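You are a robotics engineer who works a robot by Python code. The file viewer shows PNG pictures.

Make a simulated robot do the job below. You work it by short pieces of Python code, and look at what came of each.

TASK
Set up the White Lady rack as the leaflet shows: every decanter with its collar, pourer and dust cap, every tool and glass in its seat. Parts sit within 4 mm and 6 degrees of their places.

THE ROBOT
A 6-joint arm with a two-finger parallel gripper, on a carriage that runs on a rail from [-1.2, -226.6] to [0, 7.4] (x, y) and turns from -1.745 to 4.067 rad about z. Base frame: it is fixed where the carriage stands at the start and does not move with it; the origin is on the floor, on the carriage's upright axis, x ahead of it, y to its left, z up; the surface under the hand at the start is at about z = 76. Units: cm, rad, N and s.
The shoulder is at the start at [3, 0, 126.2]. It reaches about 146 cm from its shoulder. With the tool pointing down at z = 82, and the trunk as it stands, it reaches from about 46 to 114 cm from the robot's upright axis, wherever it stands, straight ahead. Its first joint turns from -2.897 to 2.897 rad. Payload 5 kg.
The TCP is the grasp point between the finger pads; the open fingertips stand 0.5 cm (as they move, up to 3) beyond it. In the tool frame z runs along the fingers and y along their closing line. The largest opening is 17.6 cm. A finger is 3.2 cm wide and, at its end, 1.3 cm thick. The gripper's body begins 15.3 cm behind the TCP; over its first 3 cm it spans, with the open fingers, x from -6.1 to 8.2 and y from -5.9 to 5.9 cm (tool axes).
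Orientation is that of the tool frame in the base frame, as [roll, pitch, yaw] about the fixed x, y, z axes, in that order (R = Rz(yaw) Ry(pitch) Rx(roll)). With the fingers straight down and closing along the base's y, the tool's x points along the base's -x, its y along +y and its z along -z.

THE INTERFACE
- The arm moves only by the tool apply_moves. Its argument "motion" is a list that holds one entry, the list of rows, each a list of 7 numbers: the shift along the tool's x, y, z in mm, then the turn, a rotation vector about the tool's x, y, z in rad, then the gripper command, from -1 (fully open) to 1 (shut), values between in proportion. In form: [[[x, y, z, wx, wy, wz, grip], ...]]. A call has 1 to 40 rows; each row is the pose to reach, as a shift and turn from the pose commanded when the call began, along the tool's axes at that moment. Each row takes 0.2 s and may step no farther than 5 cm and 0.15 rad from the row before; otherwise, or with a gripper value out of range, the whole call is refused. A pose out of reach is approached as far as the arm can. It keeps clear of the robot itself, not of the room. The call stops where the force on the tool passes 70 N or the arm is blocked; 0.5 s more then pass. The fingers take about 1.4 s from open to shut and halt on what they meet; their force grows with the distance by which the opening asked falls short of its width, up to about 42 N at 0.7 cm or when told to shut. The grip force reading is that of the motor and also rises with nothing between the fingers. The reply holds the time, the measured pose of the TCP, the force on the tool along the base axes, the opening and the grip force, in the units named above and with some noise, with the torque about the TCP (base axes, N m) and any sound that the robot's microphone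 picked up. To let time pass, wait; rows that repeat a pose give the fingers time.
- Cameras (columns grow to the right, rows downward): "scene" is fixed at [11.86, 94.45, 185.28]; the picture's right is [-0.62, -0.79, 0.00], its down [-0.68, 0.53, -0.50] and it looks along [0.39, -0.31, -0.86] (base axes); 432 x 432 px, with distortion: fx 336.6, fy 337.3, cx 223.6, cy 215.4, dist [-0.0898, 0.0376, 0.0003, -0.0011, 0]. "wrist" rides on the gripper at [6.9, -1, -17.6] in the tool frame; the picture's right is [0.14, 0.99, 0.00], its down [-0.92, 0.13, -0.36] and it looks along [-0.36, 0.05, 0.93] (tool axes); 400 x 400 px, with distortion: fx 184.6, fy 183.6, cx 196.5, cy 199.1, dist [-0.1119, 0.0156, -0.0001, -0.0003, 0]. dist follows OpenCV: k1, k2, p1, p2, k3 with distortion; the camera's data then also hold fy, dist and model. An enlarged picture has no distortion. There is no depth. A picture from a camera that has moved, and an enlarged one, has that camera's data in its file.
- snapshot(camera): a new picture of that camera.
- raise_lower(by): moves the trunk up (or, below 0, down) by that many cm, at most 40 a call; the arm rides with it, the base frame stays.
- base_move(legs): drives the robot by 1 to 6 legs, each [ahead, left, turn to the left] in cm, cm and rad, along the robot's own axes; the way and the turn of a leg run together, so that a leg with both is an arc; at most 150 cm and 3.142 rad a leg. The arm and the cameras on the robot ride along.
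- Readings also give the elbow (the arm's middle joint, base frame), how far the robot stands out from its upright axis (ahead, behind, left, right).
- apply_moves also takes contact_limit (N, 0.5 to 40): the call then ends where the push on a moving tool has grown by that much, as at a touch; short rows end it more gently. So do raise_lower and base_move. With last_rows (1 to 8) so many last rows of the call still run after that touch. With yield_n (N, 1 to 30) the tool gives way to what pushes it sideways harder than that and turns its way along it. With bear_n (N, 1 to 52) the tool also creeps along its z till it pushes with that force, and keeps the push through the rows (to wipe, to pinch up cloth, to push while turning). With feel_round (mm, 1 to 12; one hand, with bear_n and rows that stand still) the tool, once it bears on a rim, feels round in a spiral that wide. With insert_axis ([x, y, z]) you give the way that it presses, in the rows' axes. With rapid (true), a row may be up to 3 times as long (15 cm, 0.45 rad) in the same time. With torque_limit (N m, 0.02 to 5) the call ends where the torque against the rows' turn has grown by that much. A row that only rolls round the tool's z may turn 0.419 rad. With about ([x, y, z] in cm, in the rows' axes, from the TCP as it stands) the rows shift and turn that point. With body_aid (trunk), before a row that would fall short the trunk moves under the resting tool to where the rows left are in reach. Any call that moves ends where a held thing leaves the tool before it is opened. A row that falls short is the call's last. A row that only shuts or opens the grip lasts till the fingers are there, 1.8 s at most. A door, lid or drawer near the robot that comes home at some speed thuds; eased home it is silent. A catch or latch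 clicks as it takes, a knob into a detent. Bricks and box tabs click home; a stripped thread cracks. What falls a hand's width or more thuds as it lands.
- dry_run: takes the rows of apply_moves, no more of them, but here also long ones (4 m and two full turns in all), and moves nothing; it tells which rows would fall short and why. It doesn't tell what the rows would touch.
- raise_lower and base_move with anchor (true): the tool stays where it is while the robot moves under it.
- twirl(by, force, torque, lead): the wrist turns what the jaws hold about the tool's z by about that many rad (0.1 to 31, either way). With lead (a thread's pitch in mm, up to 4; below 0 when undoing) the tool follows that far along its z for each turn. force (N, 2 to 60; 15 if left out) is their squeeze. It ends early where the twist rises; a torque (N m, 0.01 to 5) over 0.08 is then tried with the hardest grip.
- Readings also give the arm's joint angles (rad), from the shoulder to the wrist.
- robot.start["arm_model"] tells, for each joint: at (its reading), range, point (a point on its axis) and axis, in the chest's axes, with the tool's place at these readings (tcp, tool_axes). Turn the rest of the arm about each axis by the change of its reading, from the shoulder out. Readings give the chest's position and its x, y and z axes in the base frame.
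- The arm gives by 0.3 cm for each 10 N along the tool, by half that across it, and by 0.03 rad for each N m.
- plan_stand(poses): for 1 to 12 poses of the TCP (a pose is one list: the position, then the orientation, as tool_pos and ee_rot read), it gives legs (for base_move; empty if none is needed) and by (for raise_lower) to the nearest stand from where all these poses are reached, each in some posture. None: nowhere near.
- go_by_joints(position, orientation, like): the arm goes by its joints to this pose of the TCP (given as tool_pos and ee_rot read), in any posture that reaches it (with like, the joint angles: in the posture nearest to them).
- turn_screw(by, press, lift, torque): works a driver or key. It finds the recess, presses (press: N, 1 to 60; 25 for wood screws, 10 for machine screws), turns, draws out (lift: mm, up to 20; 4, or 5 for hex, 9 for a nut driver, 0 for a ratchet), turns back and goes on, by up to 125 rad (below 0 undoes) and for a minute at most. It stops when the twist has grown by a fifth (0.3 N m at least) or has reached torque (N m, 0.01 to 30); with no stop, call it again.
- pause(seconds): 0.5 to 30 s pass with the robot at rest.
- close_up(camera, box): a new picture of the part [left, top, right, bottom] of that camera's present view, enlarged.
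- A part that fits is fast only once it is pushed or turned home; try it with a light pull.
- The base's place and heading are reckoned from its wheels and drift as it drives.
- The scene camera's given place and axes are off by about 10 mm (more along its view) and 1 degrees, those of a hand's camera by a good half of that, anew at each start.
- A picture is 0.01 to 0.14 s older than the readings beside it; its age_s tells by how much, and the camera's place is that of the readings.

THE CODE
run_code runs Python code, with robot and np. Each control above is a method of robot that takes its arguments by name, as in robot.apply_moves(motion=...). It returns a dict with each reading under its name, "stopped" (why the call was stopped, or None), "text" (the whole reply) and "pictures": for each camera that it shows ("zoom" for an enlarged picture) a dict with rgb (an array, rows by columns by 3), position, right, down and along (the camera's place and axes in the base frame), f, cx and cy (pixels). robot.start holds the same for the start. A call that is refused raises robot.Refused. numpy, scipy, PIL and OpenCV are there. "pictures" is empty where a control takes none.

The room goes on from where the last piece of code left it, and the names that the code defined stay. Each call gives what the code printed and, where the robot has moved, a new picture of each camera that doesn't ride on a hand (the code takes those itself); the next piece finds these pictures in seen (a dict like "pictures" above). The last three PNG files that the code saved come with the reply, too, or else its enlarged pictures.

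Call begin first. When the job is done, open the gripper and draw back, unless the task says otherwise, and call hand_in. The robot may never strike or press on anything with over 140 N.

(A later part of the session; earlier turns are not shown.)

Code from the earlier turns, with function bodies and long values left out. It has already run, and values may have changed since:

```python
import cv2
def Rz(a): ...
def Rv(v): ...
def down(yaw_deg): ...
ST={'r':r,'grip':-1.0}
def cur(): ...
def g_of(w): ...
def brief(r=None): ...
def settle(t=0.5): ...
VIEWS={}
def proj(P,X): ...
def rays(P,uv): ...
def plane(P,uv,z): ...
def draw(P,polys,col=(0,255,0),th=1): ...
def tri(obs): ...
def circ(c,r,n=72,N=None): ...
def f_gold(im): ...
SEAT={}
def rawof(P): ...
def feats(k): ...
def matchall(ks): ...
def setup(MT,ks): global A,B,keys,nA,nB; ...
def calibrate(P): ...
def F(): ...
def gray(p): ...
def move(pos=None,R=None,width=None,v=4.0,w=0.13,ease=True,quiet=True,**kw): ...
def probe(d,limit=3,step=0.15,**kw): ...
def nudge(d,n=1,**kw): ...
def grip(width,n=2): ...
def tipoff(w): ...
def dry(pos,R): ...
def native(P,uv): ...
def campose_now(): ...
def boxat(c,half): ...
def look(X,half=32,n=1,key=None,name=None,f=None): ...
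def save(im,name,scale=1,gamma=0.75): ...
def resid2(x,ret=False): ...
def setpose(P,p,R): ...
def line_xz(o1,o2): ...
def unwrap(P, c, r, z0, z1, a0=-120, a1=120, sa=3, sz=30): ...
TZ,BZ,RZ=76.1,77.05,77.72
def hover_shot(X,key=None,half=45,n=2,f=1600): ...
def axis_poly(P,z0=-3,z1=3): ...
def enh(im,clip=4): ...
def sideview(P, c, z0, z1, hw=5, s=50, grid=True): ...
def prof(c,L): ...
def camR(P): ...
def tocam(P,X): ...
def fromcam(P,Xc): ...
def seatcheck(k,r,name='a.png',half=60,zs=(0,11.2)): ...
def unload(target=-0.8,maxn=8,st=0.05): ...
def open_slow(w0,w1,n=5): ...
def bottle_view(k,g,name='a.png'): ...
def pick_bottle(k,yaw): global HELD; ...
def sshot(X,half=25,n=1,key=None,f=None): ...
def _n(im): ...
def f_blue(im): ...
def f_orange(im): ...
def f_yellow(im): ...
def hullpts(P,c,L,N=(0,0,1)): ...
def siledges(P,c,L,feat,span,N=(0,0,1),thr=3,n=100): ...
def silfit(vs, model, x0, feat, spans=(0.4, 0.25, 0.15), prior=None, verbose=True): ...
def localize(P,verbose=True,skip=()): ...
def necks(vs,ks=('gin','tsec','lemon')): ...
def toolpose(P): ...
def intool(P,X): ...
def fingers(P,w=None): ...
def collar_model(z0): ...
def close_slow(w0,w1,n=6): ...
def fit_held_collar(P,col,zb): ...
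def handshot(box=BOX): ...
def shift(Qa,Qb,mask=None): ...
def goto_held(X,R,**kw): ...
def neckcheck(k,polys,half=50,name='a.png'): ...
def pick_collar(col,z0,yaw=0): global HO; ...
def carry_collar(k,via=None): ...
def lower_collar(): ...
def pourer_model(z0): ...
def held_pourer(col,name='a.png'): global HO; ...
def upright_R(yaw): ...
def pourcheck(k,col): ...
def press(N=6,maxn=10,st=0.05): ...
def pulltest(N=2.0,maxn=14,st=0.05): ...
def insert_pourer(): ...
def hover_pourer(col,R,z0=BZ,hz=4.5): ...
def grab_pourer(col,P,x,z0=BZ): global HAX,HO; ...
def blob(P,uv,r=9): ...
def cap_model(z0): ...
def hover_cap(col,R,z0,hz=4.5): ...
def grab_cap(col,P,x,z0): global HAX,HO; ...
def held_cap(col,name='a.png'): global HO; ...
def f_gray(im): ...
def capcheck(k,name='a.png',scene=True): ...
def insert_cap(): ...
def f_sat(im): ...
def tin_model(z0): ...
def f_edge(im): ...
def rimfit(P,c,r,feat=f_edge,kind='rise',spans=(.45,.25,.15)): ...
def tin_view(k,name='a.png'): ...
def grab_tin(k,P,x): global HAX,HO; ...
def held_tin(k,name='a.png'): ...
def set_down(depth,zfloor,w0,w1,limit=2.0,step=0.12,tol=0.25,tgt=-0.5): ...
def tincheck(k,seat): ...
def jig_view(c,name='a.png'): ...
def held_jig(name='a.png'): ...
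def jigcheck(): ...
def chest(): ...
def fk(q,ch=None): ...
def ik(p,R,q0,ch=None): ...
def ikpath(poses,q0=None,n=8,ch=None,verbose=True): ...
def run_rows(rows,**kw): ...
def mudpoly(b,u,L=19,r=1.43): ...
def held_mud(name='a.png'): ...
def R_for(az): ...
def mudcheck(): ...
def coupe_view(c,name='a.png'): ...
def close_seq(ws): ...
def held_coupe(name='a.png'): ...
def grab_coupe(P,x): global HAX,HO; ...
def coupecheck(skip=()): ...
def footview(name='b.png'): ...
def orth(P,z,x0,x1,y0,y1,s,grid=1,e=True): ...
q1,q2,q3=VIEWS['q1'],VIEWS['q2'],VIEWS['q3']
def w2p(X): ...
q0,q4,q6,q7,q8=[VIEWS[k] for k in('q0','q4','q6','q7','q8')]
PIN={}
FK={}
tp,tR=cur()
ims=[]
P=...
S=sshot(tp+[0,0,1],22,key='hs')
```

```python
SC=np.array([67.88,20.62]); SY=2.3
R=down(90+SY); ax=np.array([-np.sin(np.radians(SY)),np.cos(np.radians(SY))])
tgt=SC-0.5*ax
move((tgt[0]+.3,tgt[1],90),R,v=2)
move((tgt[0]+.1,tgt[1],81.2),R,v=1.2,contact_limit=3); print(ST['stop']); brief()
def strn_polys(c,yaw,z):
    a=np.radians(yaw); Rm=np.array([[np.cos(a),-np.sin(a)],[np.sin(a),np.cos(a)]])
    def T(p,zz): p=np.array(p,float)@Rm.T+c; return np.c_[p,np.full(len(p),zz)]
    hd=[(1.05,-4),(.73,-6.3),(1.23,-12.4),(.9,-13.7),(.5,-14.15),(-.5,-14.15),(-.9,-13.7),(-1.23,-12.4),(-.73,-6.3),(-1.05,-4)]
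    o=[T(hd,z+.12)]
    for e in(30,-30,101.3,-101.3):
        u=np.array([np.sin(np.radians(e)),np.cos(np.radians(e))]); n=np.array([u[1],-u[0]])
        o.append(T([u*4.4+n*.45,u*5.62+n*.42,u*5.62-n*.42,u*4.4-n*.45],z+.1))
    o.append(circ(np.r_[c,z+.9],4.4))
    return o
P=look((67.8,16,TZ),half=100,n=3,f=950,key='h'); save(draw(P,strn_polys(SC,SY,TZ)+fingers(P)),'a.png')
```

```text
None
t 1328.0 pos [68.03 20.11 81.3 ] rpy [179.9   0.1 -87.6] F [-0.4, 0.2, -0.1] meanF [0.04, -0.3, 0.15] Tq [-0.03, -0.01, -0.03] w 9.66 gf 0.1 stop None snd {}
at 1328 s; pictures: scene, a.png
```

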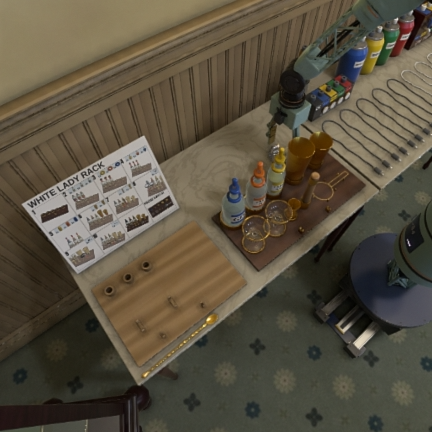

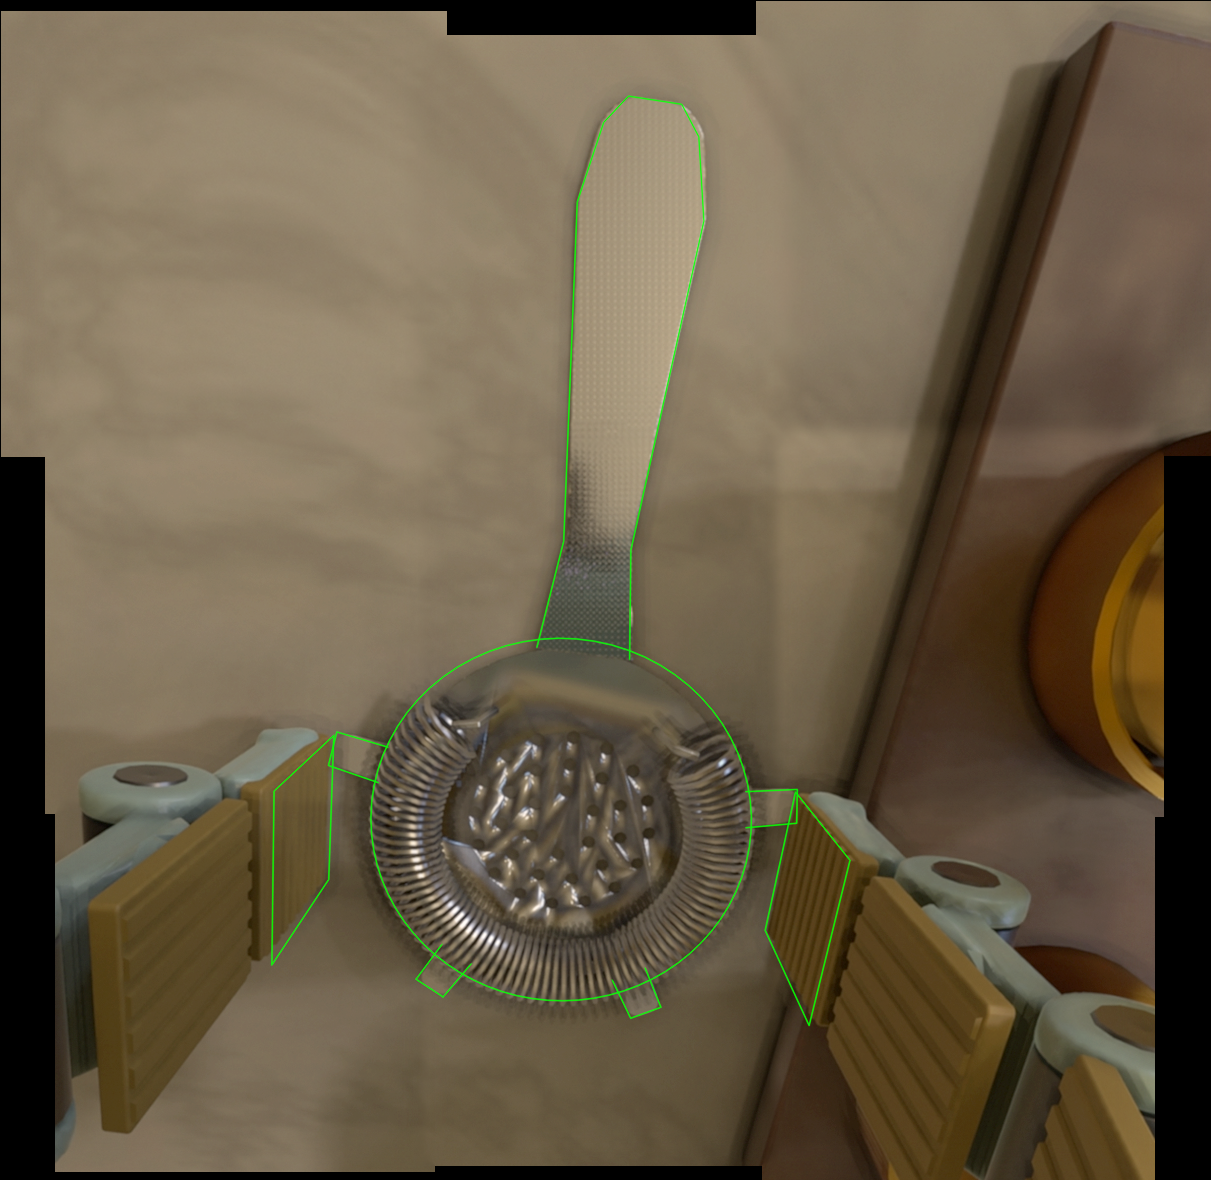

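```python
close_seq([9.2]); brief()
probe((0,0,-2.8),2.5,0.1); print(ST['stop']); brief(); print('tips z',cur()[0][2]-tipoff(ST['r']['grip_width']))
P=look((67.8,18,TZ),half=75,n=2,f=1100,key='h'); save(draw(P,strn_polys(SC,SY,TZ)),'a.png')
```

```text
t 1330.0 pos [68.12 20.19 81.08] rpy [179.9   0.1 -87.6] F [0.7, 0.9, -0.7] meanF [-0.39, -0.1, 0.13] Tq [-0.03, 0.0, 0.0] w 9.18 gf 0.0 stop None snd {}
stopped in row 24: the force on the tool changed by as much as was asked; the commanded pose now lies on the row's line, as far along as the tool got
t 1335.9 pos [67.94 20.44 78.99] rpy [179.9   0.1 -87.6] F [0.3, -0.7, 0.7] meanF [-0.25, -0.3, 0.67] Tq [-0.02, 0.01, -0.02] w 9.18 gf 0.1 stop None snd {}
tips z 76.28439999999999
at 1336 s; pictures: scene, a.png
```

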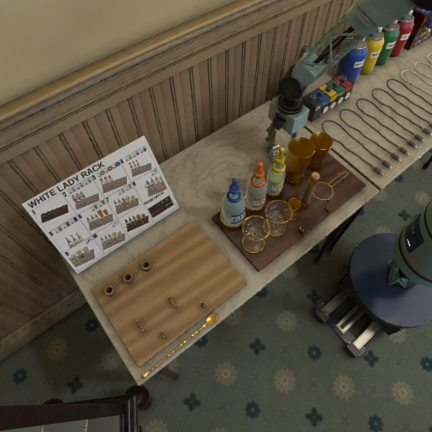

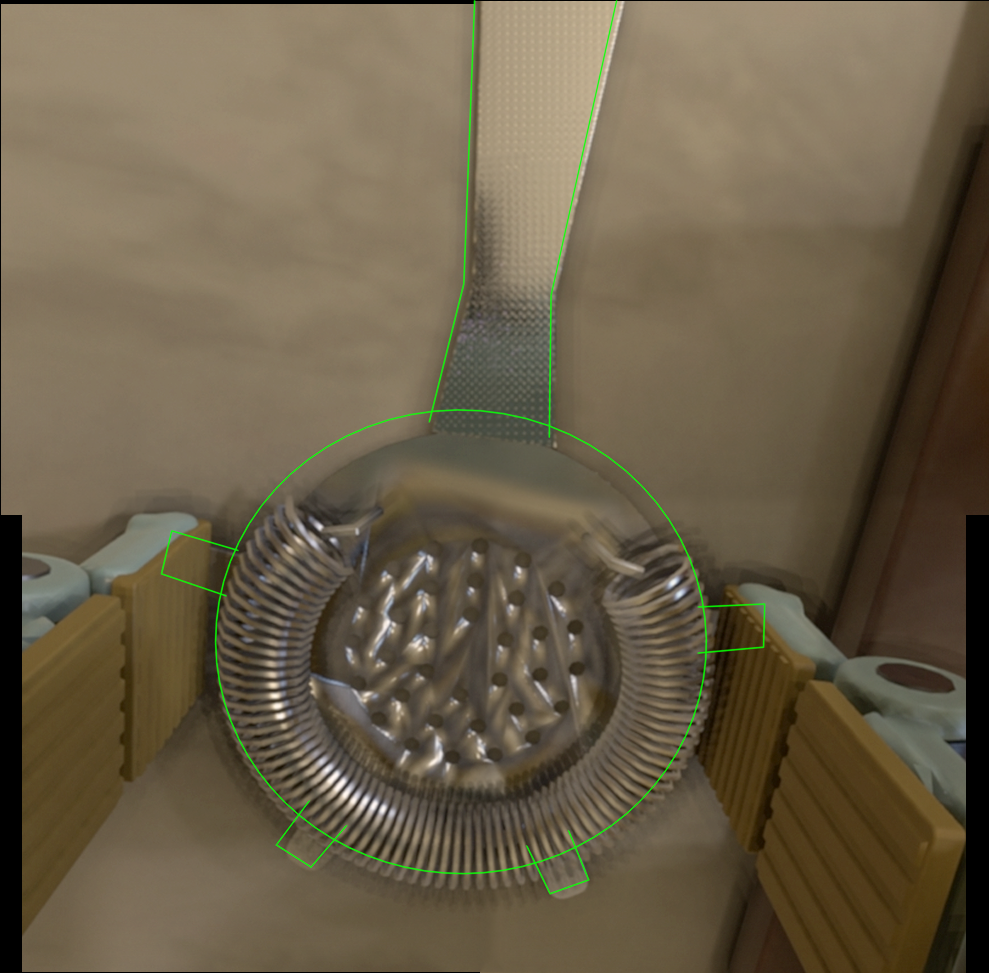

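```python
nudge((0,0,0.12)); brief()
close_seq([8.85,8.5,8.15,7.8]); brief()
P=look((67.8,16,TZ),half=105,n=3,f=900,key='st0'); save(draw(P,strn_polys(SC,SY,TZ)),'a.png')
z_grip=cur()[0][2]
nudge((0.3,0,0.9),4); print(ST['stop']); brief(); settle(2); brief()
P=look((68.1,16,TZ+.9),half=105,n=3,f=900,key='st1'); save(P,'b.png')
```

```text
t 1337.0 pos [68.08 20.28 79.16] rpy [179.9   0.1 -87.6] F [0.1, -0.7, 0.2] meanF [-0.38, -0.1, 0.06] Tq [0.0, -0.04, -0.02] w 9.18 gf 0.0 stop None snd {}
t 1338.6 pos [68.07 20.27 79.17] rpy [179.9   0.1 -87.6] F [0.2, 0.0, 0.5] meanF [-0.16, -0.09, 0.16] Tq [0.0, 0.02, 0.01] w 8.58 gf 40.6 stop None snd {}
None
t 1340.3 pos [68.27 20.26 79.85] rpy [179.9   0.1 -87.6] F [0.0, -0.7, -0.5] meanF [0.16, -0.07, -0.74] Tq [-0.02, -0.02, -0.02] w 8.58 gf 41.3 stop None snd {}
t 1342.3 pos [68.27 20.26 79.85] rpy [179.9   0.1 -87.6] F [0.8, 0.1, -0.6] meanF [-0.02, -0.22, -0.75] Tq [-0.04, -0.01, 0.05] w 8.58 gf 41.3 stop None snd {}
at 1342 s; pictures: scene, a.png, b.png
```

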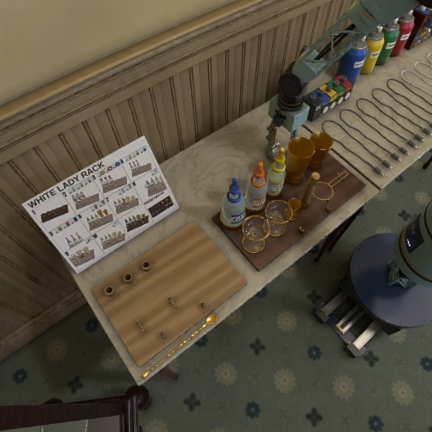

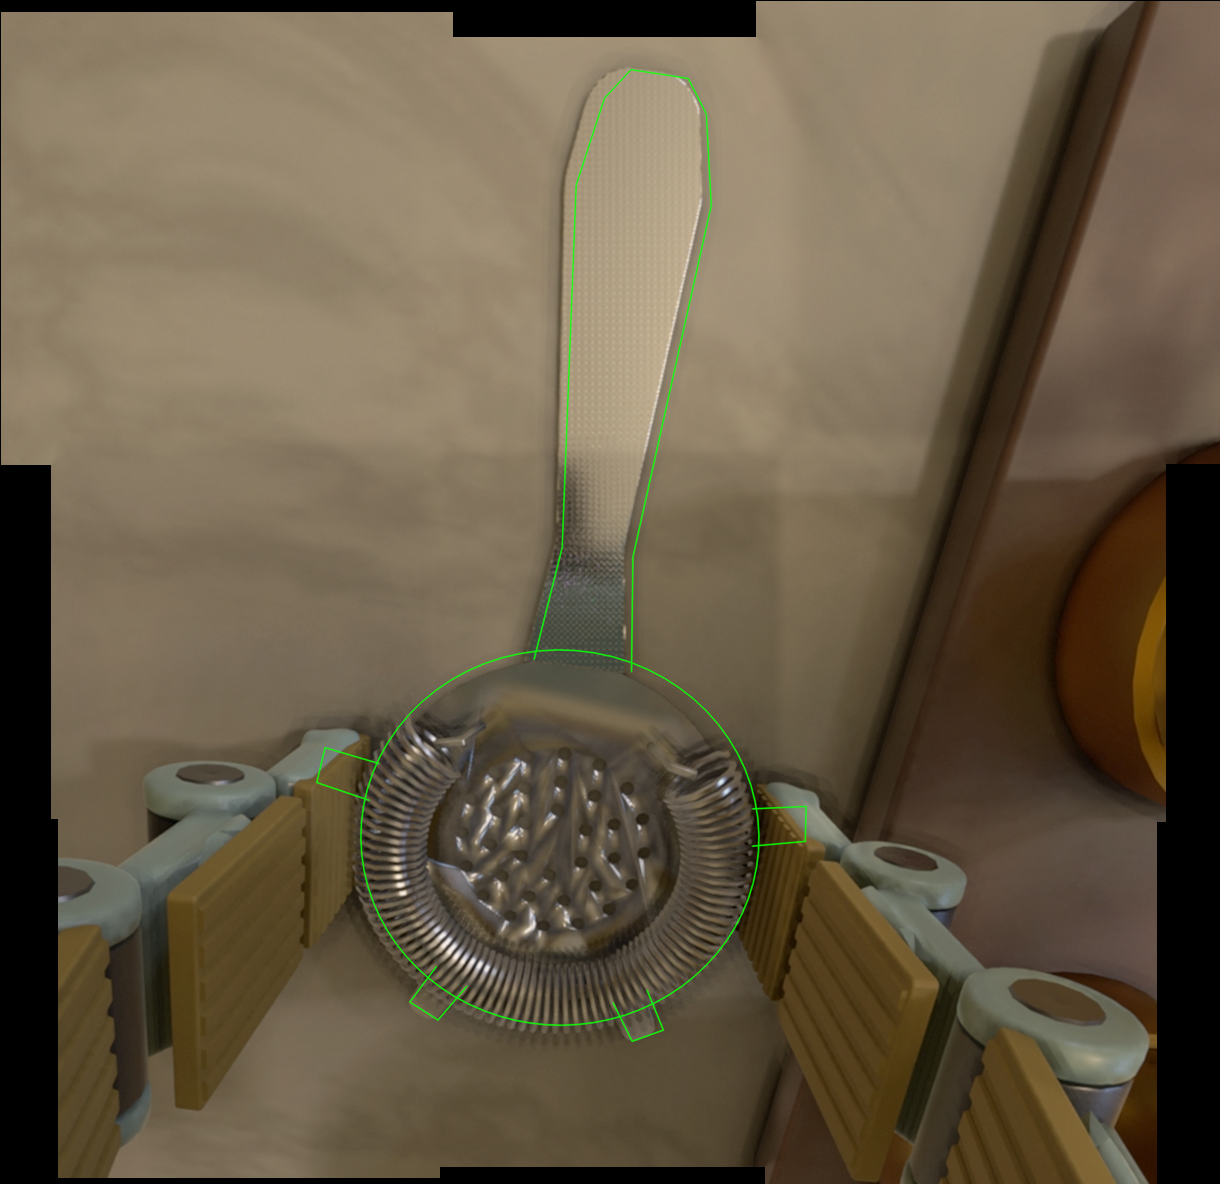

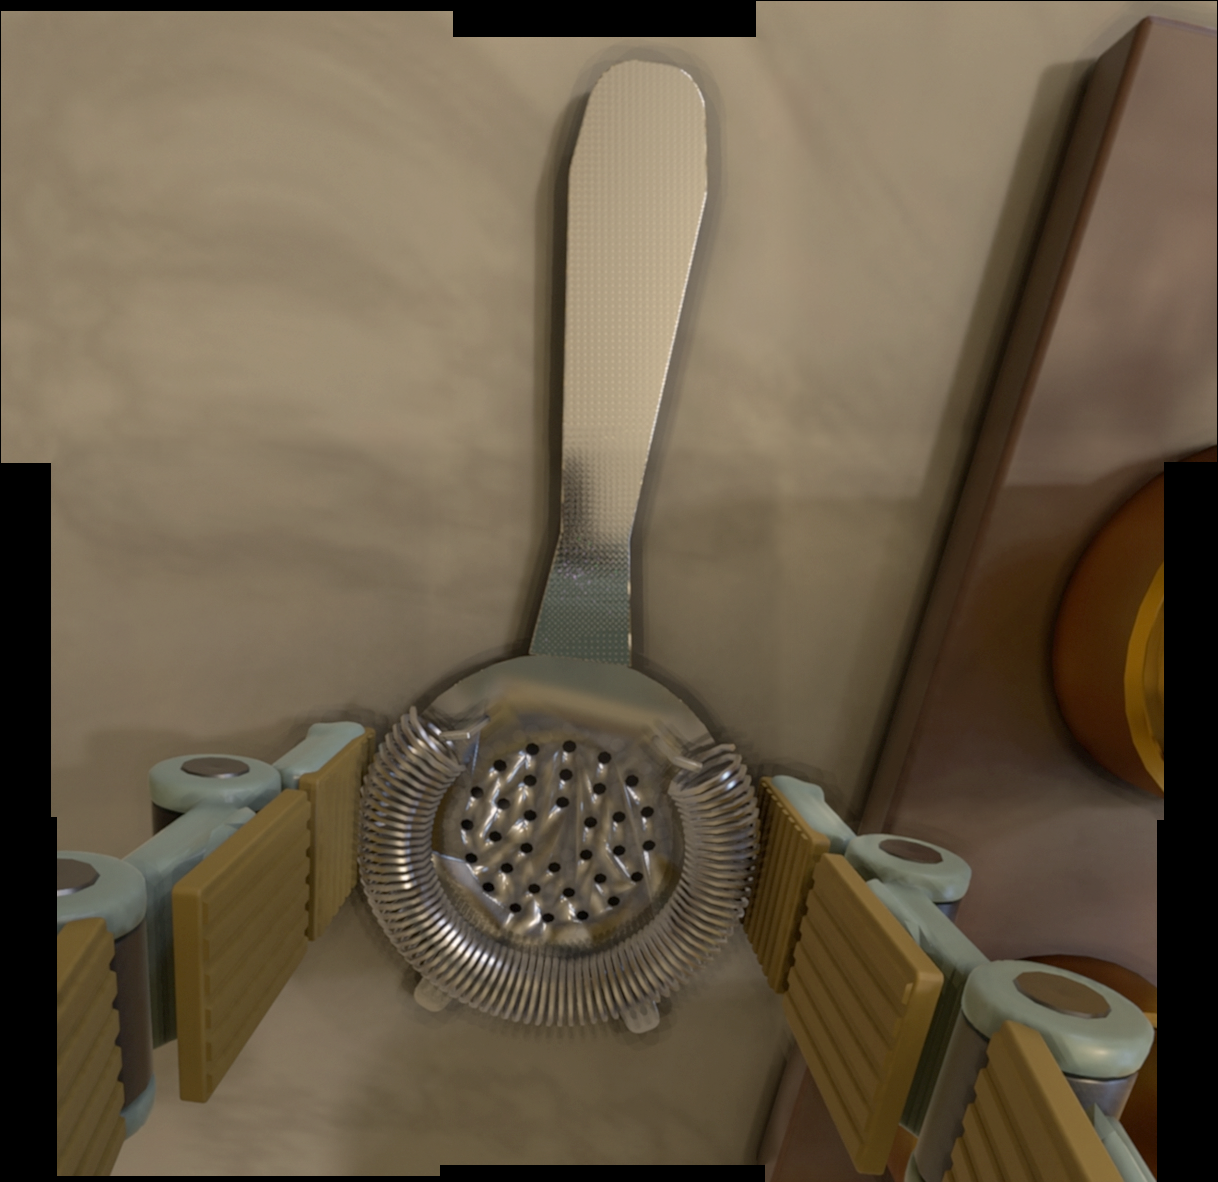

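```python
P0=VIEWS['st0']; p,Rt=toolpose(P0)
c0=np.array([67.99,20.66,TZ]); HO=Rt.T@(c0-p); HR=Rt.T@Rz(np.radians(2.55)) if Rz(np.pi/2)[0,0]<1e-6 else Rt.T@Rz(2.55)
print(HO,HR)
def held_polys(P):
    p,Rt=toolpose(P); W=Rt@HR; c=p+Rt@HO
    return [np.asarray(o)@W.T+c for o in strn_polys(np.zeros(2),0,0)],c,np.degrees(np.arctan2(W[1,0],W[0,0])),W[:,2]
def held_strn(name='a.png',extra=[]):
    tp,tR=cur(); P=look(tp+tR@(HO+HR@[0,-4.5,0]),half=105,n=3,f=900,key='h'); o,c,yw,N=held_polys(P); print(c,yw,N); save(draw(P,o),name); return P
for d in [(0.8,0,1),(0,-1,-.7),(0.5,0,1.5),(0,1,-1),(0,0,2)]:
    nudge(d,2); assert not ST['stop']
brief(); P=held_strn()
```

```text
[-0.38  0.01  3.04] [[-0. -1. -0.]
 [-1.  0.  0.]
 [-0.  0. -1.]]
t 1348.8 pos [69.65 20.2  82.81] rpy [180.    0.1 -87.6] F [-0.2, 0.4, -1.1] meanF [0.1, -0.13, -0.62] Tq [-0.01, -0.03, -0.01] w 8.58 gf 40.8 stop None snd {}
[69.58 20.61 79.79] 2.5869850787703195 [-0. -0.  1.]
at 1349 s; pictures: scene, a.png
```

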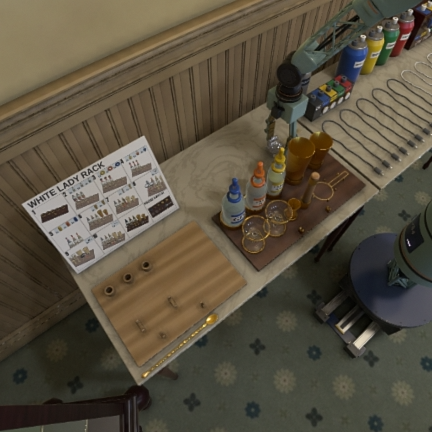

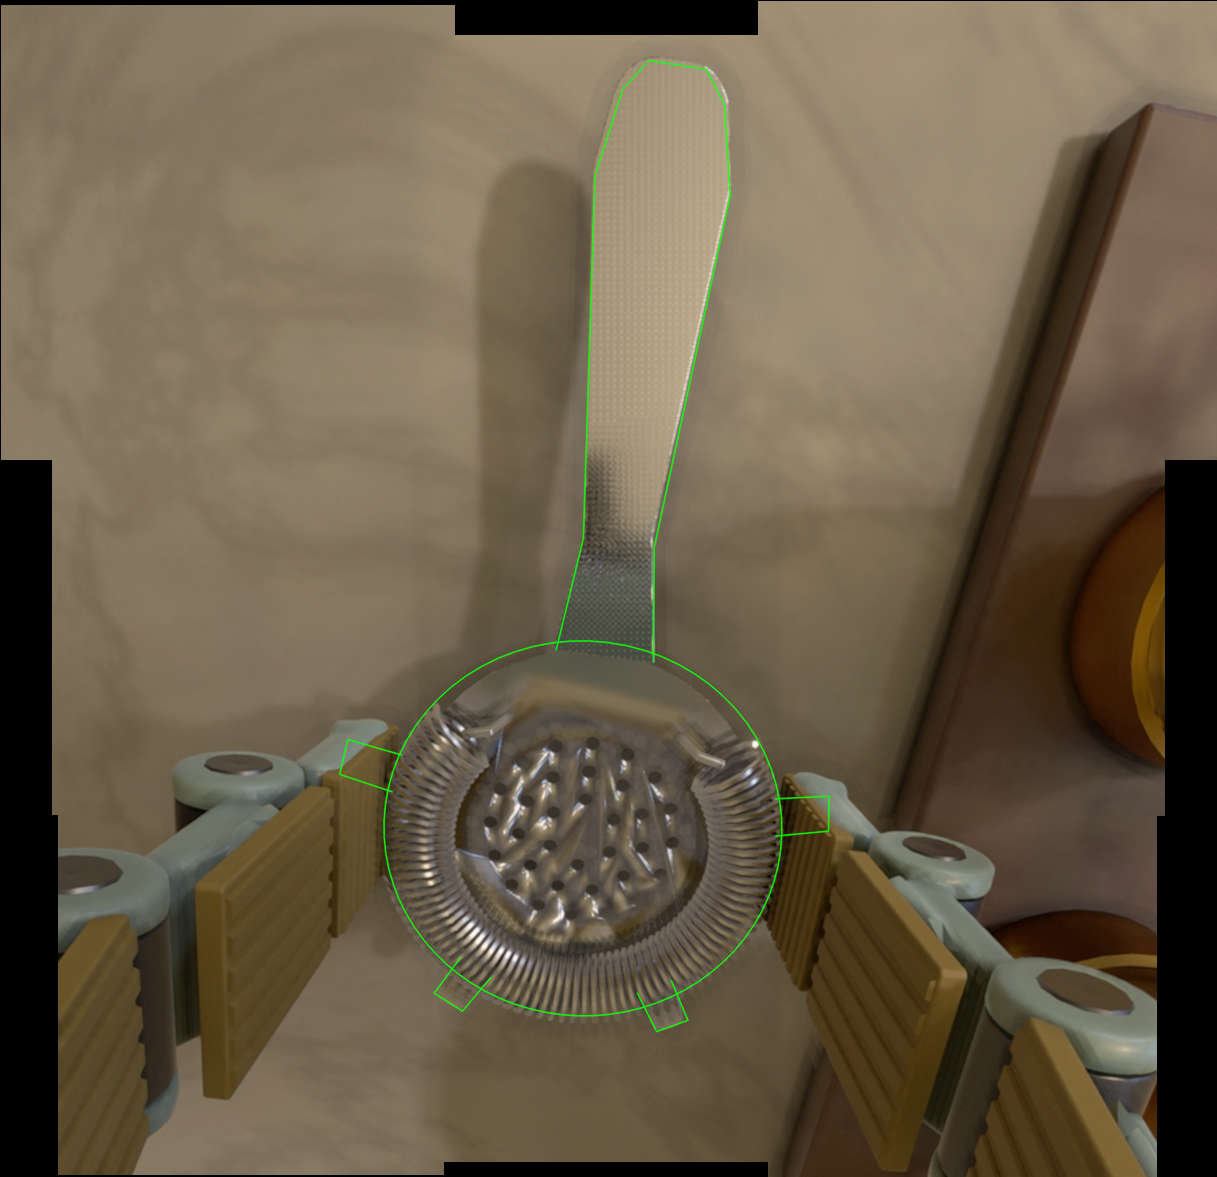

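```python
R=Rv(np.array([0,0,np.radians(-0.4)]))@HR.T; s_=SEAT['strn']
goto_held((69,19,93.6),R,v=2.2)
goto_held((66.5,13.3,93.6),R,v=2.2)
goto_held((43.3,13.3,93.6),R,v=2.5); brief()
goto_held((43.6,20.3,84),R,v=1.8); brief()
goto_held((44.03,20.47,79.9),R,v=0.8,contact_limit=3); print(ST['stop']); brief()
def pinpolys(): return [circ(X,.25) for X in PIN.values()]+[circ(np.r_[X[:2],RZ],.25) for X in PIN.values()]
def strncheck():
    tp,tR=cur(); P=look(tp+tR@(HO+HR@[0,-4.5,0]),half=105,n=3,f=950,key='h'); o,c,yw,N=held_polys(P); print(c,yw,N)
    save(draw(draw(P,o),pinpolys(),(255,0,0)),'a.png')
    S=sshot((44,17,RZ+1),24,n=2,key='hs'); save(enh(S['rgb']),'b.png',1.3); return P
P=strncheck()
```

```text
t 1357.2 pos [43.33 12.93 96.71] rpy [179.7   0.1 -90.4] F [0.7, 0.5, -1.1] meanF [-0.19, 0.01, -0.78] Tq [0.03, 0.02, 0.0] w 8.58 gf 41.1 stop None snd {}
t 1360.1 pos [43.79 19.89 87.18] rpy [-179.9    0.2  -90.4] F [-0.5, 0.3, -0.5] meanF [0.07, -0.04, -0.78] Tq [-0.03, -0.04, 0.01] w 8.58 gf 41.1 stop None snd {}
None
t 1362.9 pos [44.17 20.12 82.87] rpy [-179.9    0.2  -90.4] F [0.0, 0.3, -0.2] meanF [0.3, 0.13, -0.89] Tq [0.02, -0.01, 0.01] w 8.58 gf 41.2 stop None snd {}
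[44.07 20.56 79.85] -0.25317883518607937 [-0. -0.  1.]
at 1363 s; pictures: scene, a.png, b.png
```

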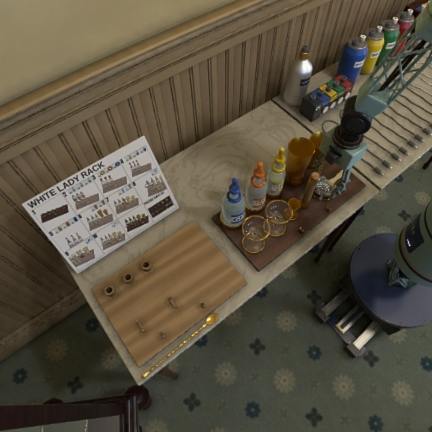

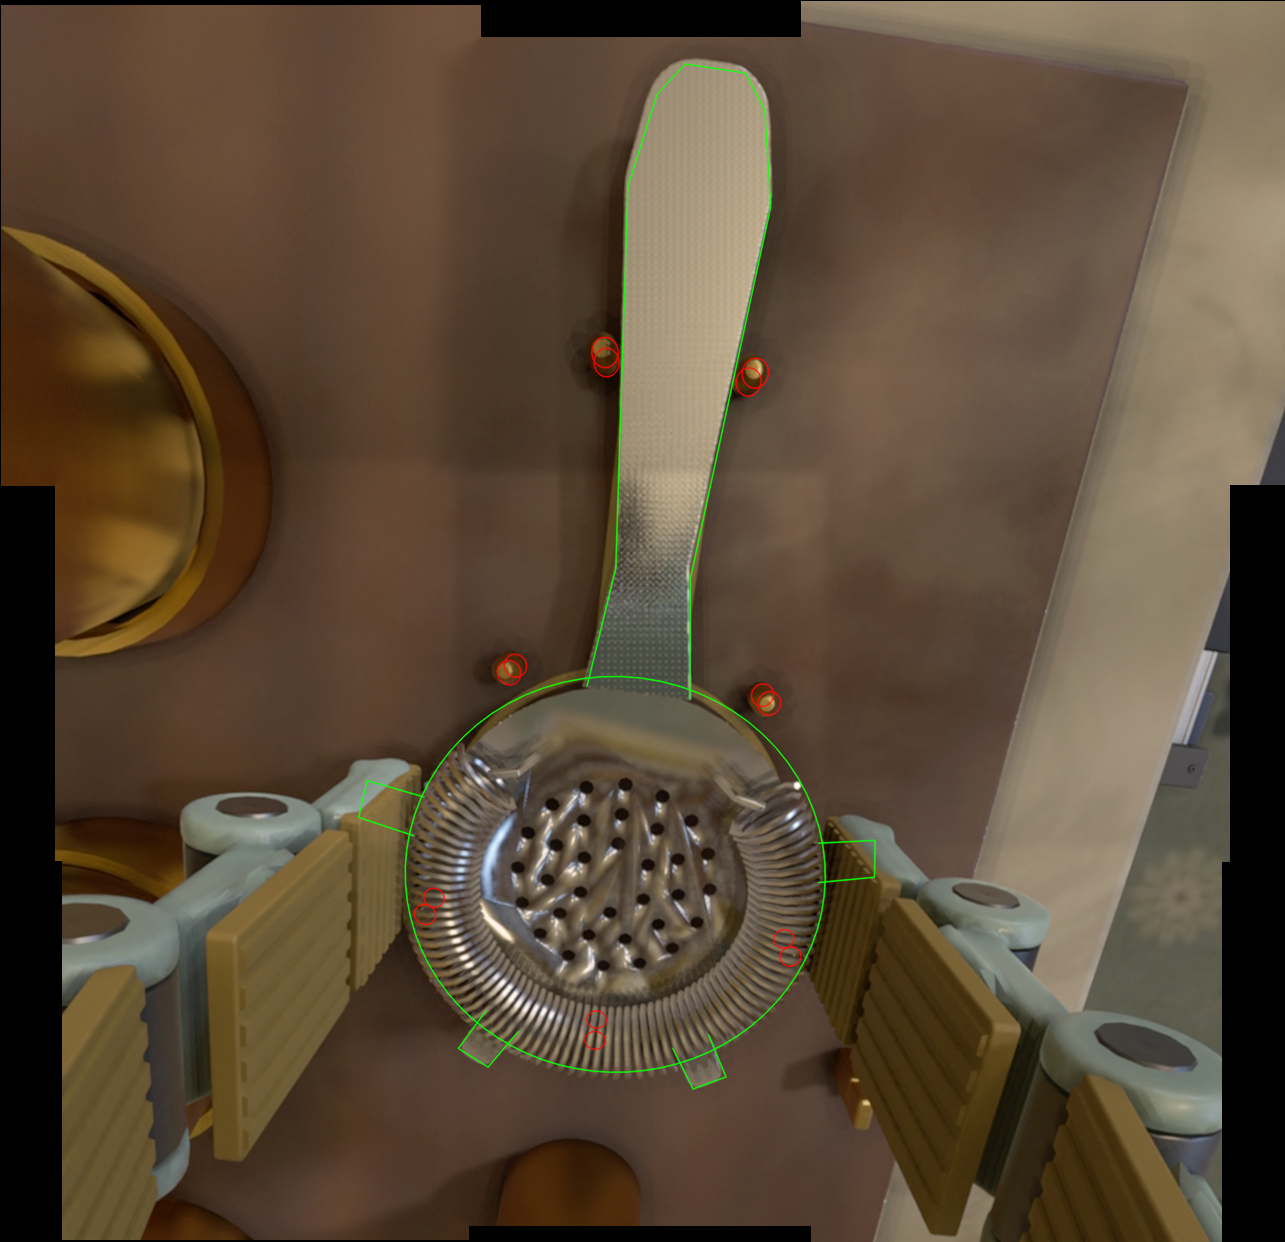

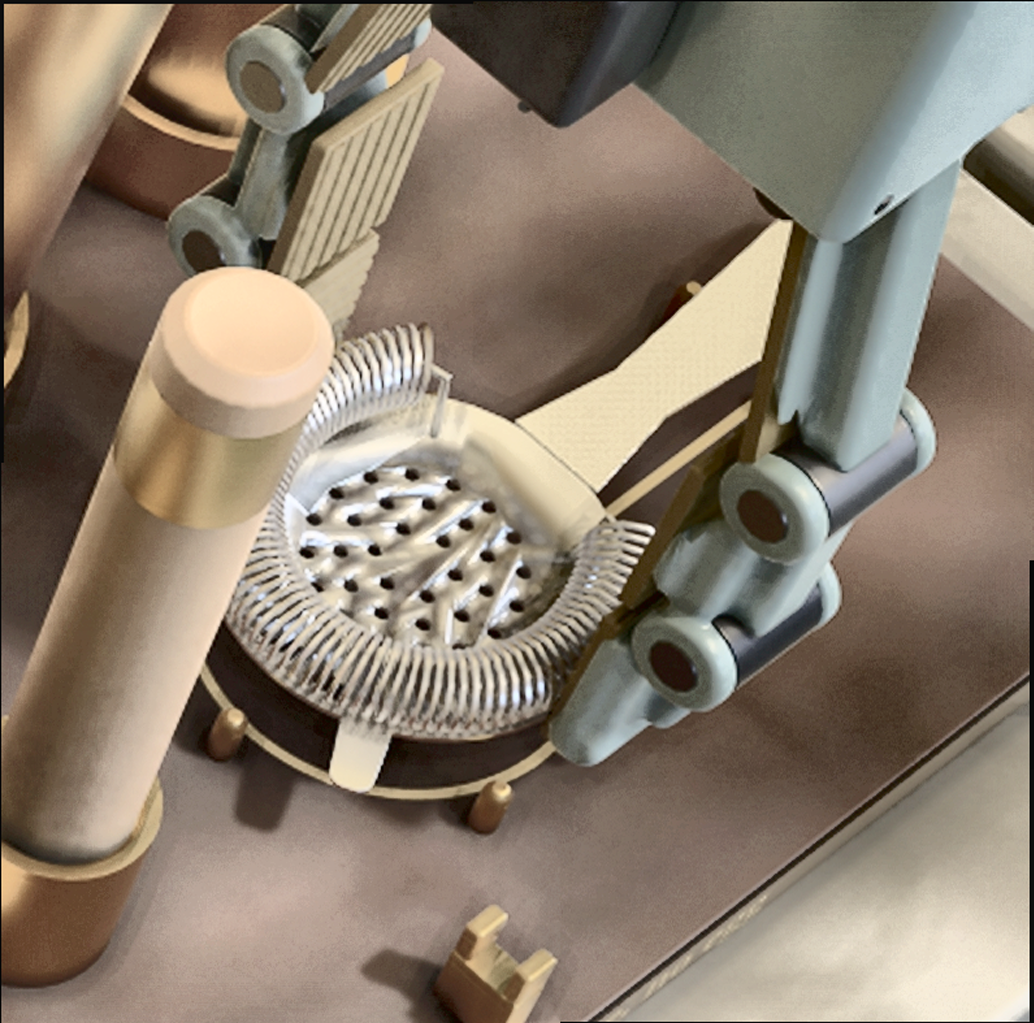

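```python
nudge((0,-0.15,-0.4),2); brief()
probe((0,0,-0.9),2.0,0.08); print(ST['stop']); brief()
P=strncheck()
```

```text
t 1364.1 pos [44.09 20.06 82.57] rpy [-179.9    0.2  -90.4] F [0.5, 0.8, -1.0] meanF [0.01, 0.05, -0.62] Tq [0.0, -0.01, 0.03] w 8.58 gf 40.9 stop None snd {}
None
t 1367.3 pos [44.03 20.19 81.63] rpy [180.    0.3 -90.9] F [-0.3, -0.1, -0.7] meanF [0.21, 0.27, -0.51] Tq [-0.02, -0.02, -0.02] w 8.58 gf 41.0 stop None snd {}
[43.97 20.56 78.6 ] -0.7031037127610199 [-0. -0.  1.]
at 1367 s; pictures: scene, a.png, b.png
```

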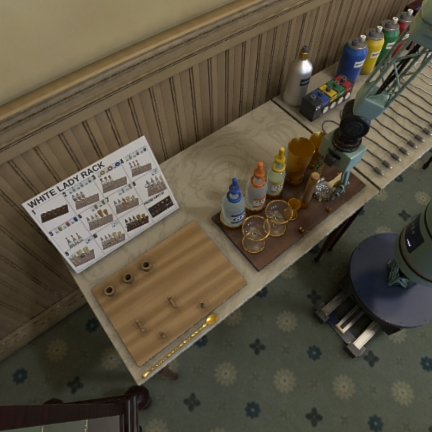

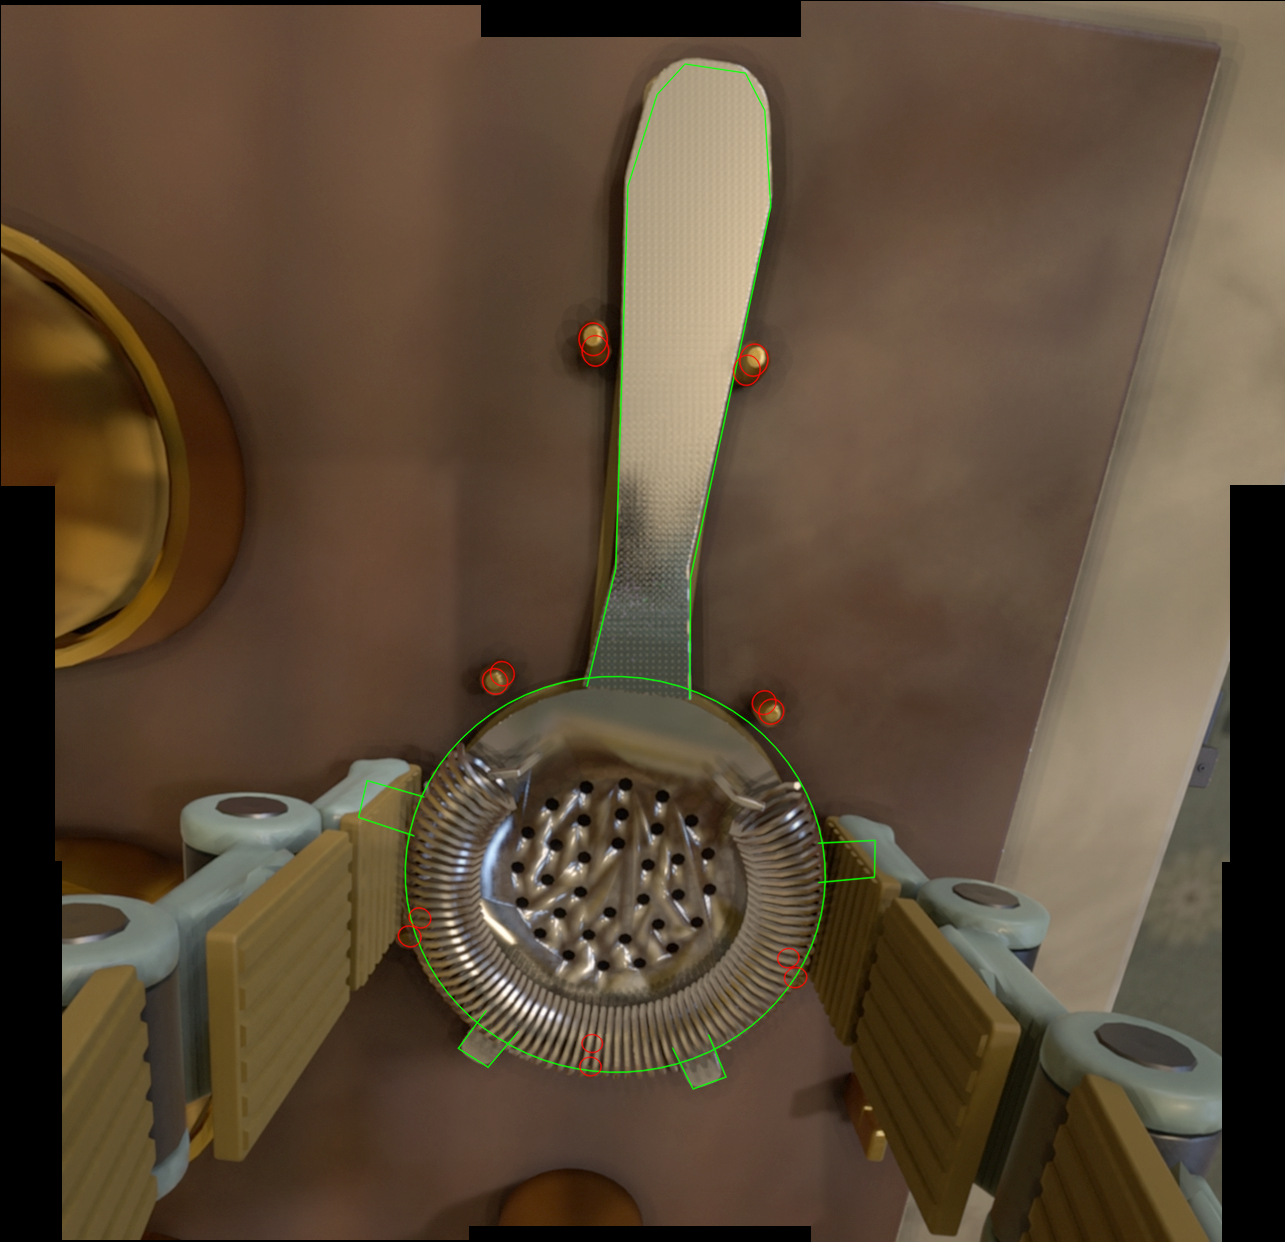

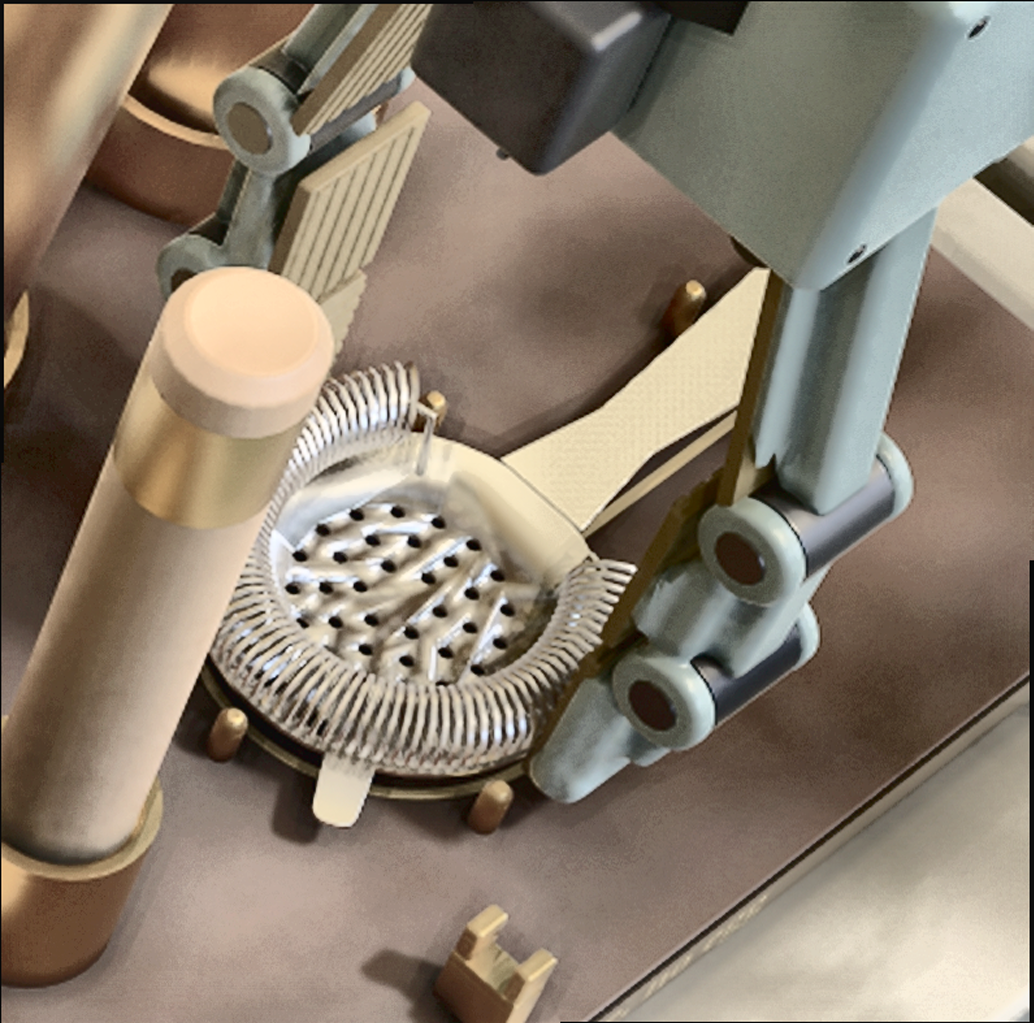

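```python
nudge((0.07,-0.1,-0.1)); brief()
probe((0,0,-1.2),2.2,0.06); print(ST['stop']); brief()
P=strncheck()
```

```text
t 1368.3 pos [44.01 19.98 81.48] rpy [180.    0.3 -90.9] F [-0.3, 0.4, -0.6] meanF [0.24, -0.05, -0.64] Tq [-0.01, 0.01, 0.02] w 8.58 gf 41.3 stop None snd {}
stopped in row 16: the force on the tool changed by as much as was asked; the commanded pose now lies on the row's line, as far along as the tool got
t 1372.5 pos [44.2  19.9  80.55] rpy [180.    0.3 -90.9] F [1.0, 0.3, 0.2] meanF [0.08, 0.06, -0.59] Tq [0.0, 0.0, 0.02] w 8.58 gf 40.8 stop None snd {}
[44.17 20.27 77.54] -0.6163325798713021 [-0. -0.  1.]
at 1373 s; pictures: scene, a.png, b.png
```

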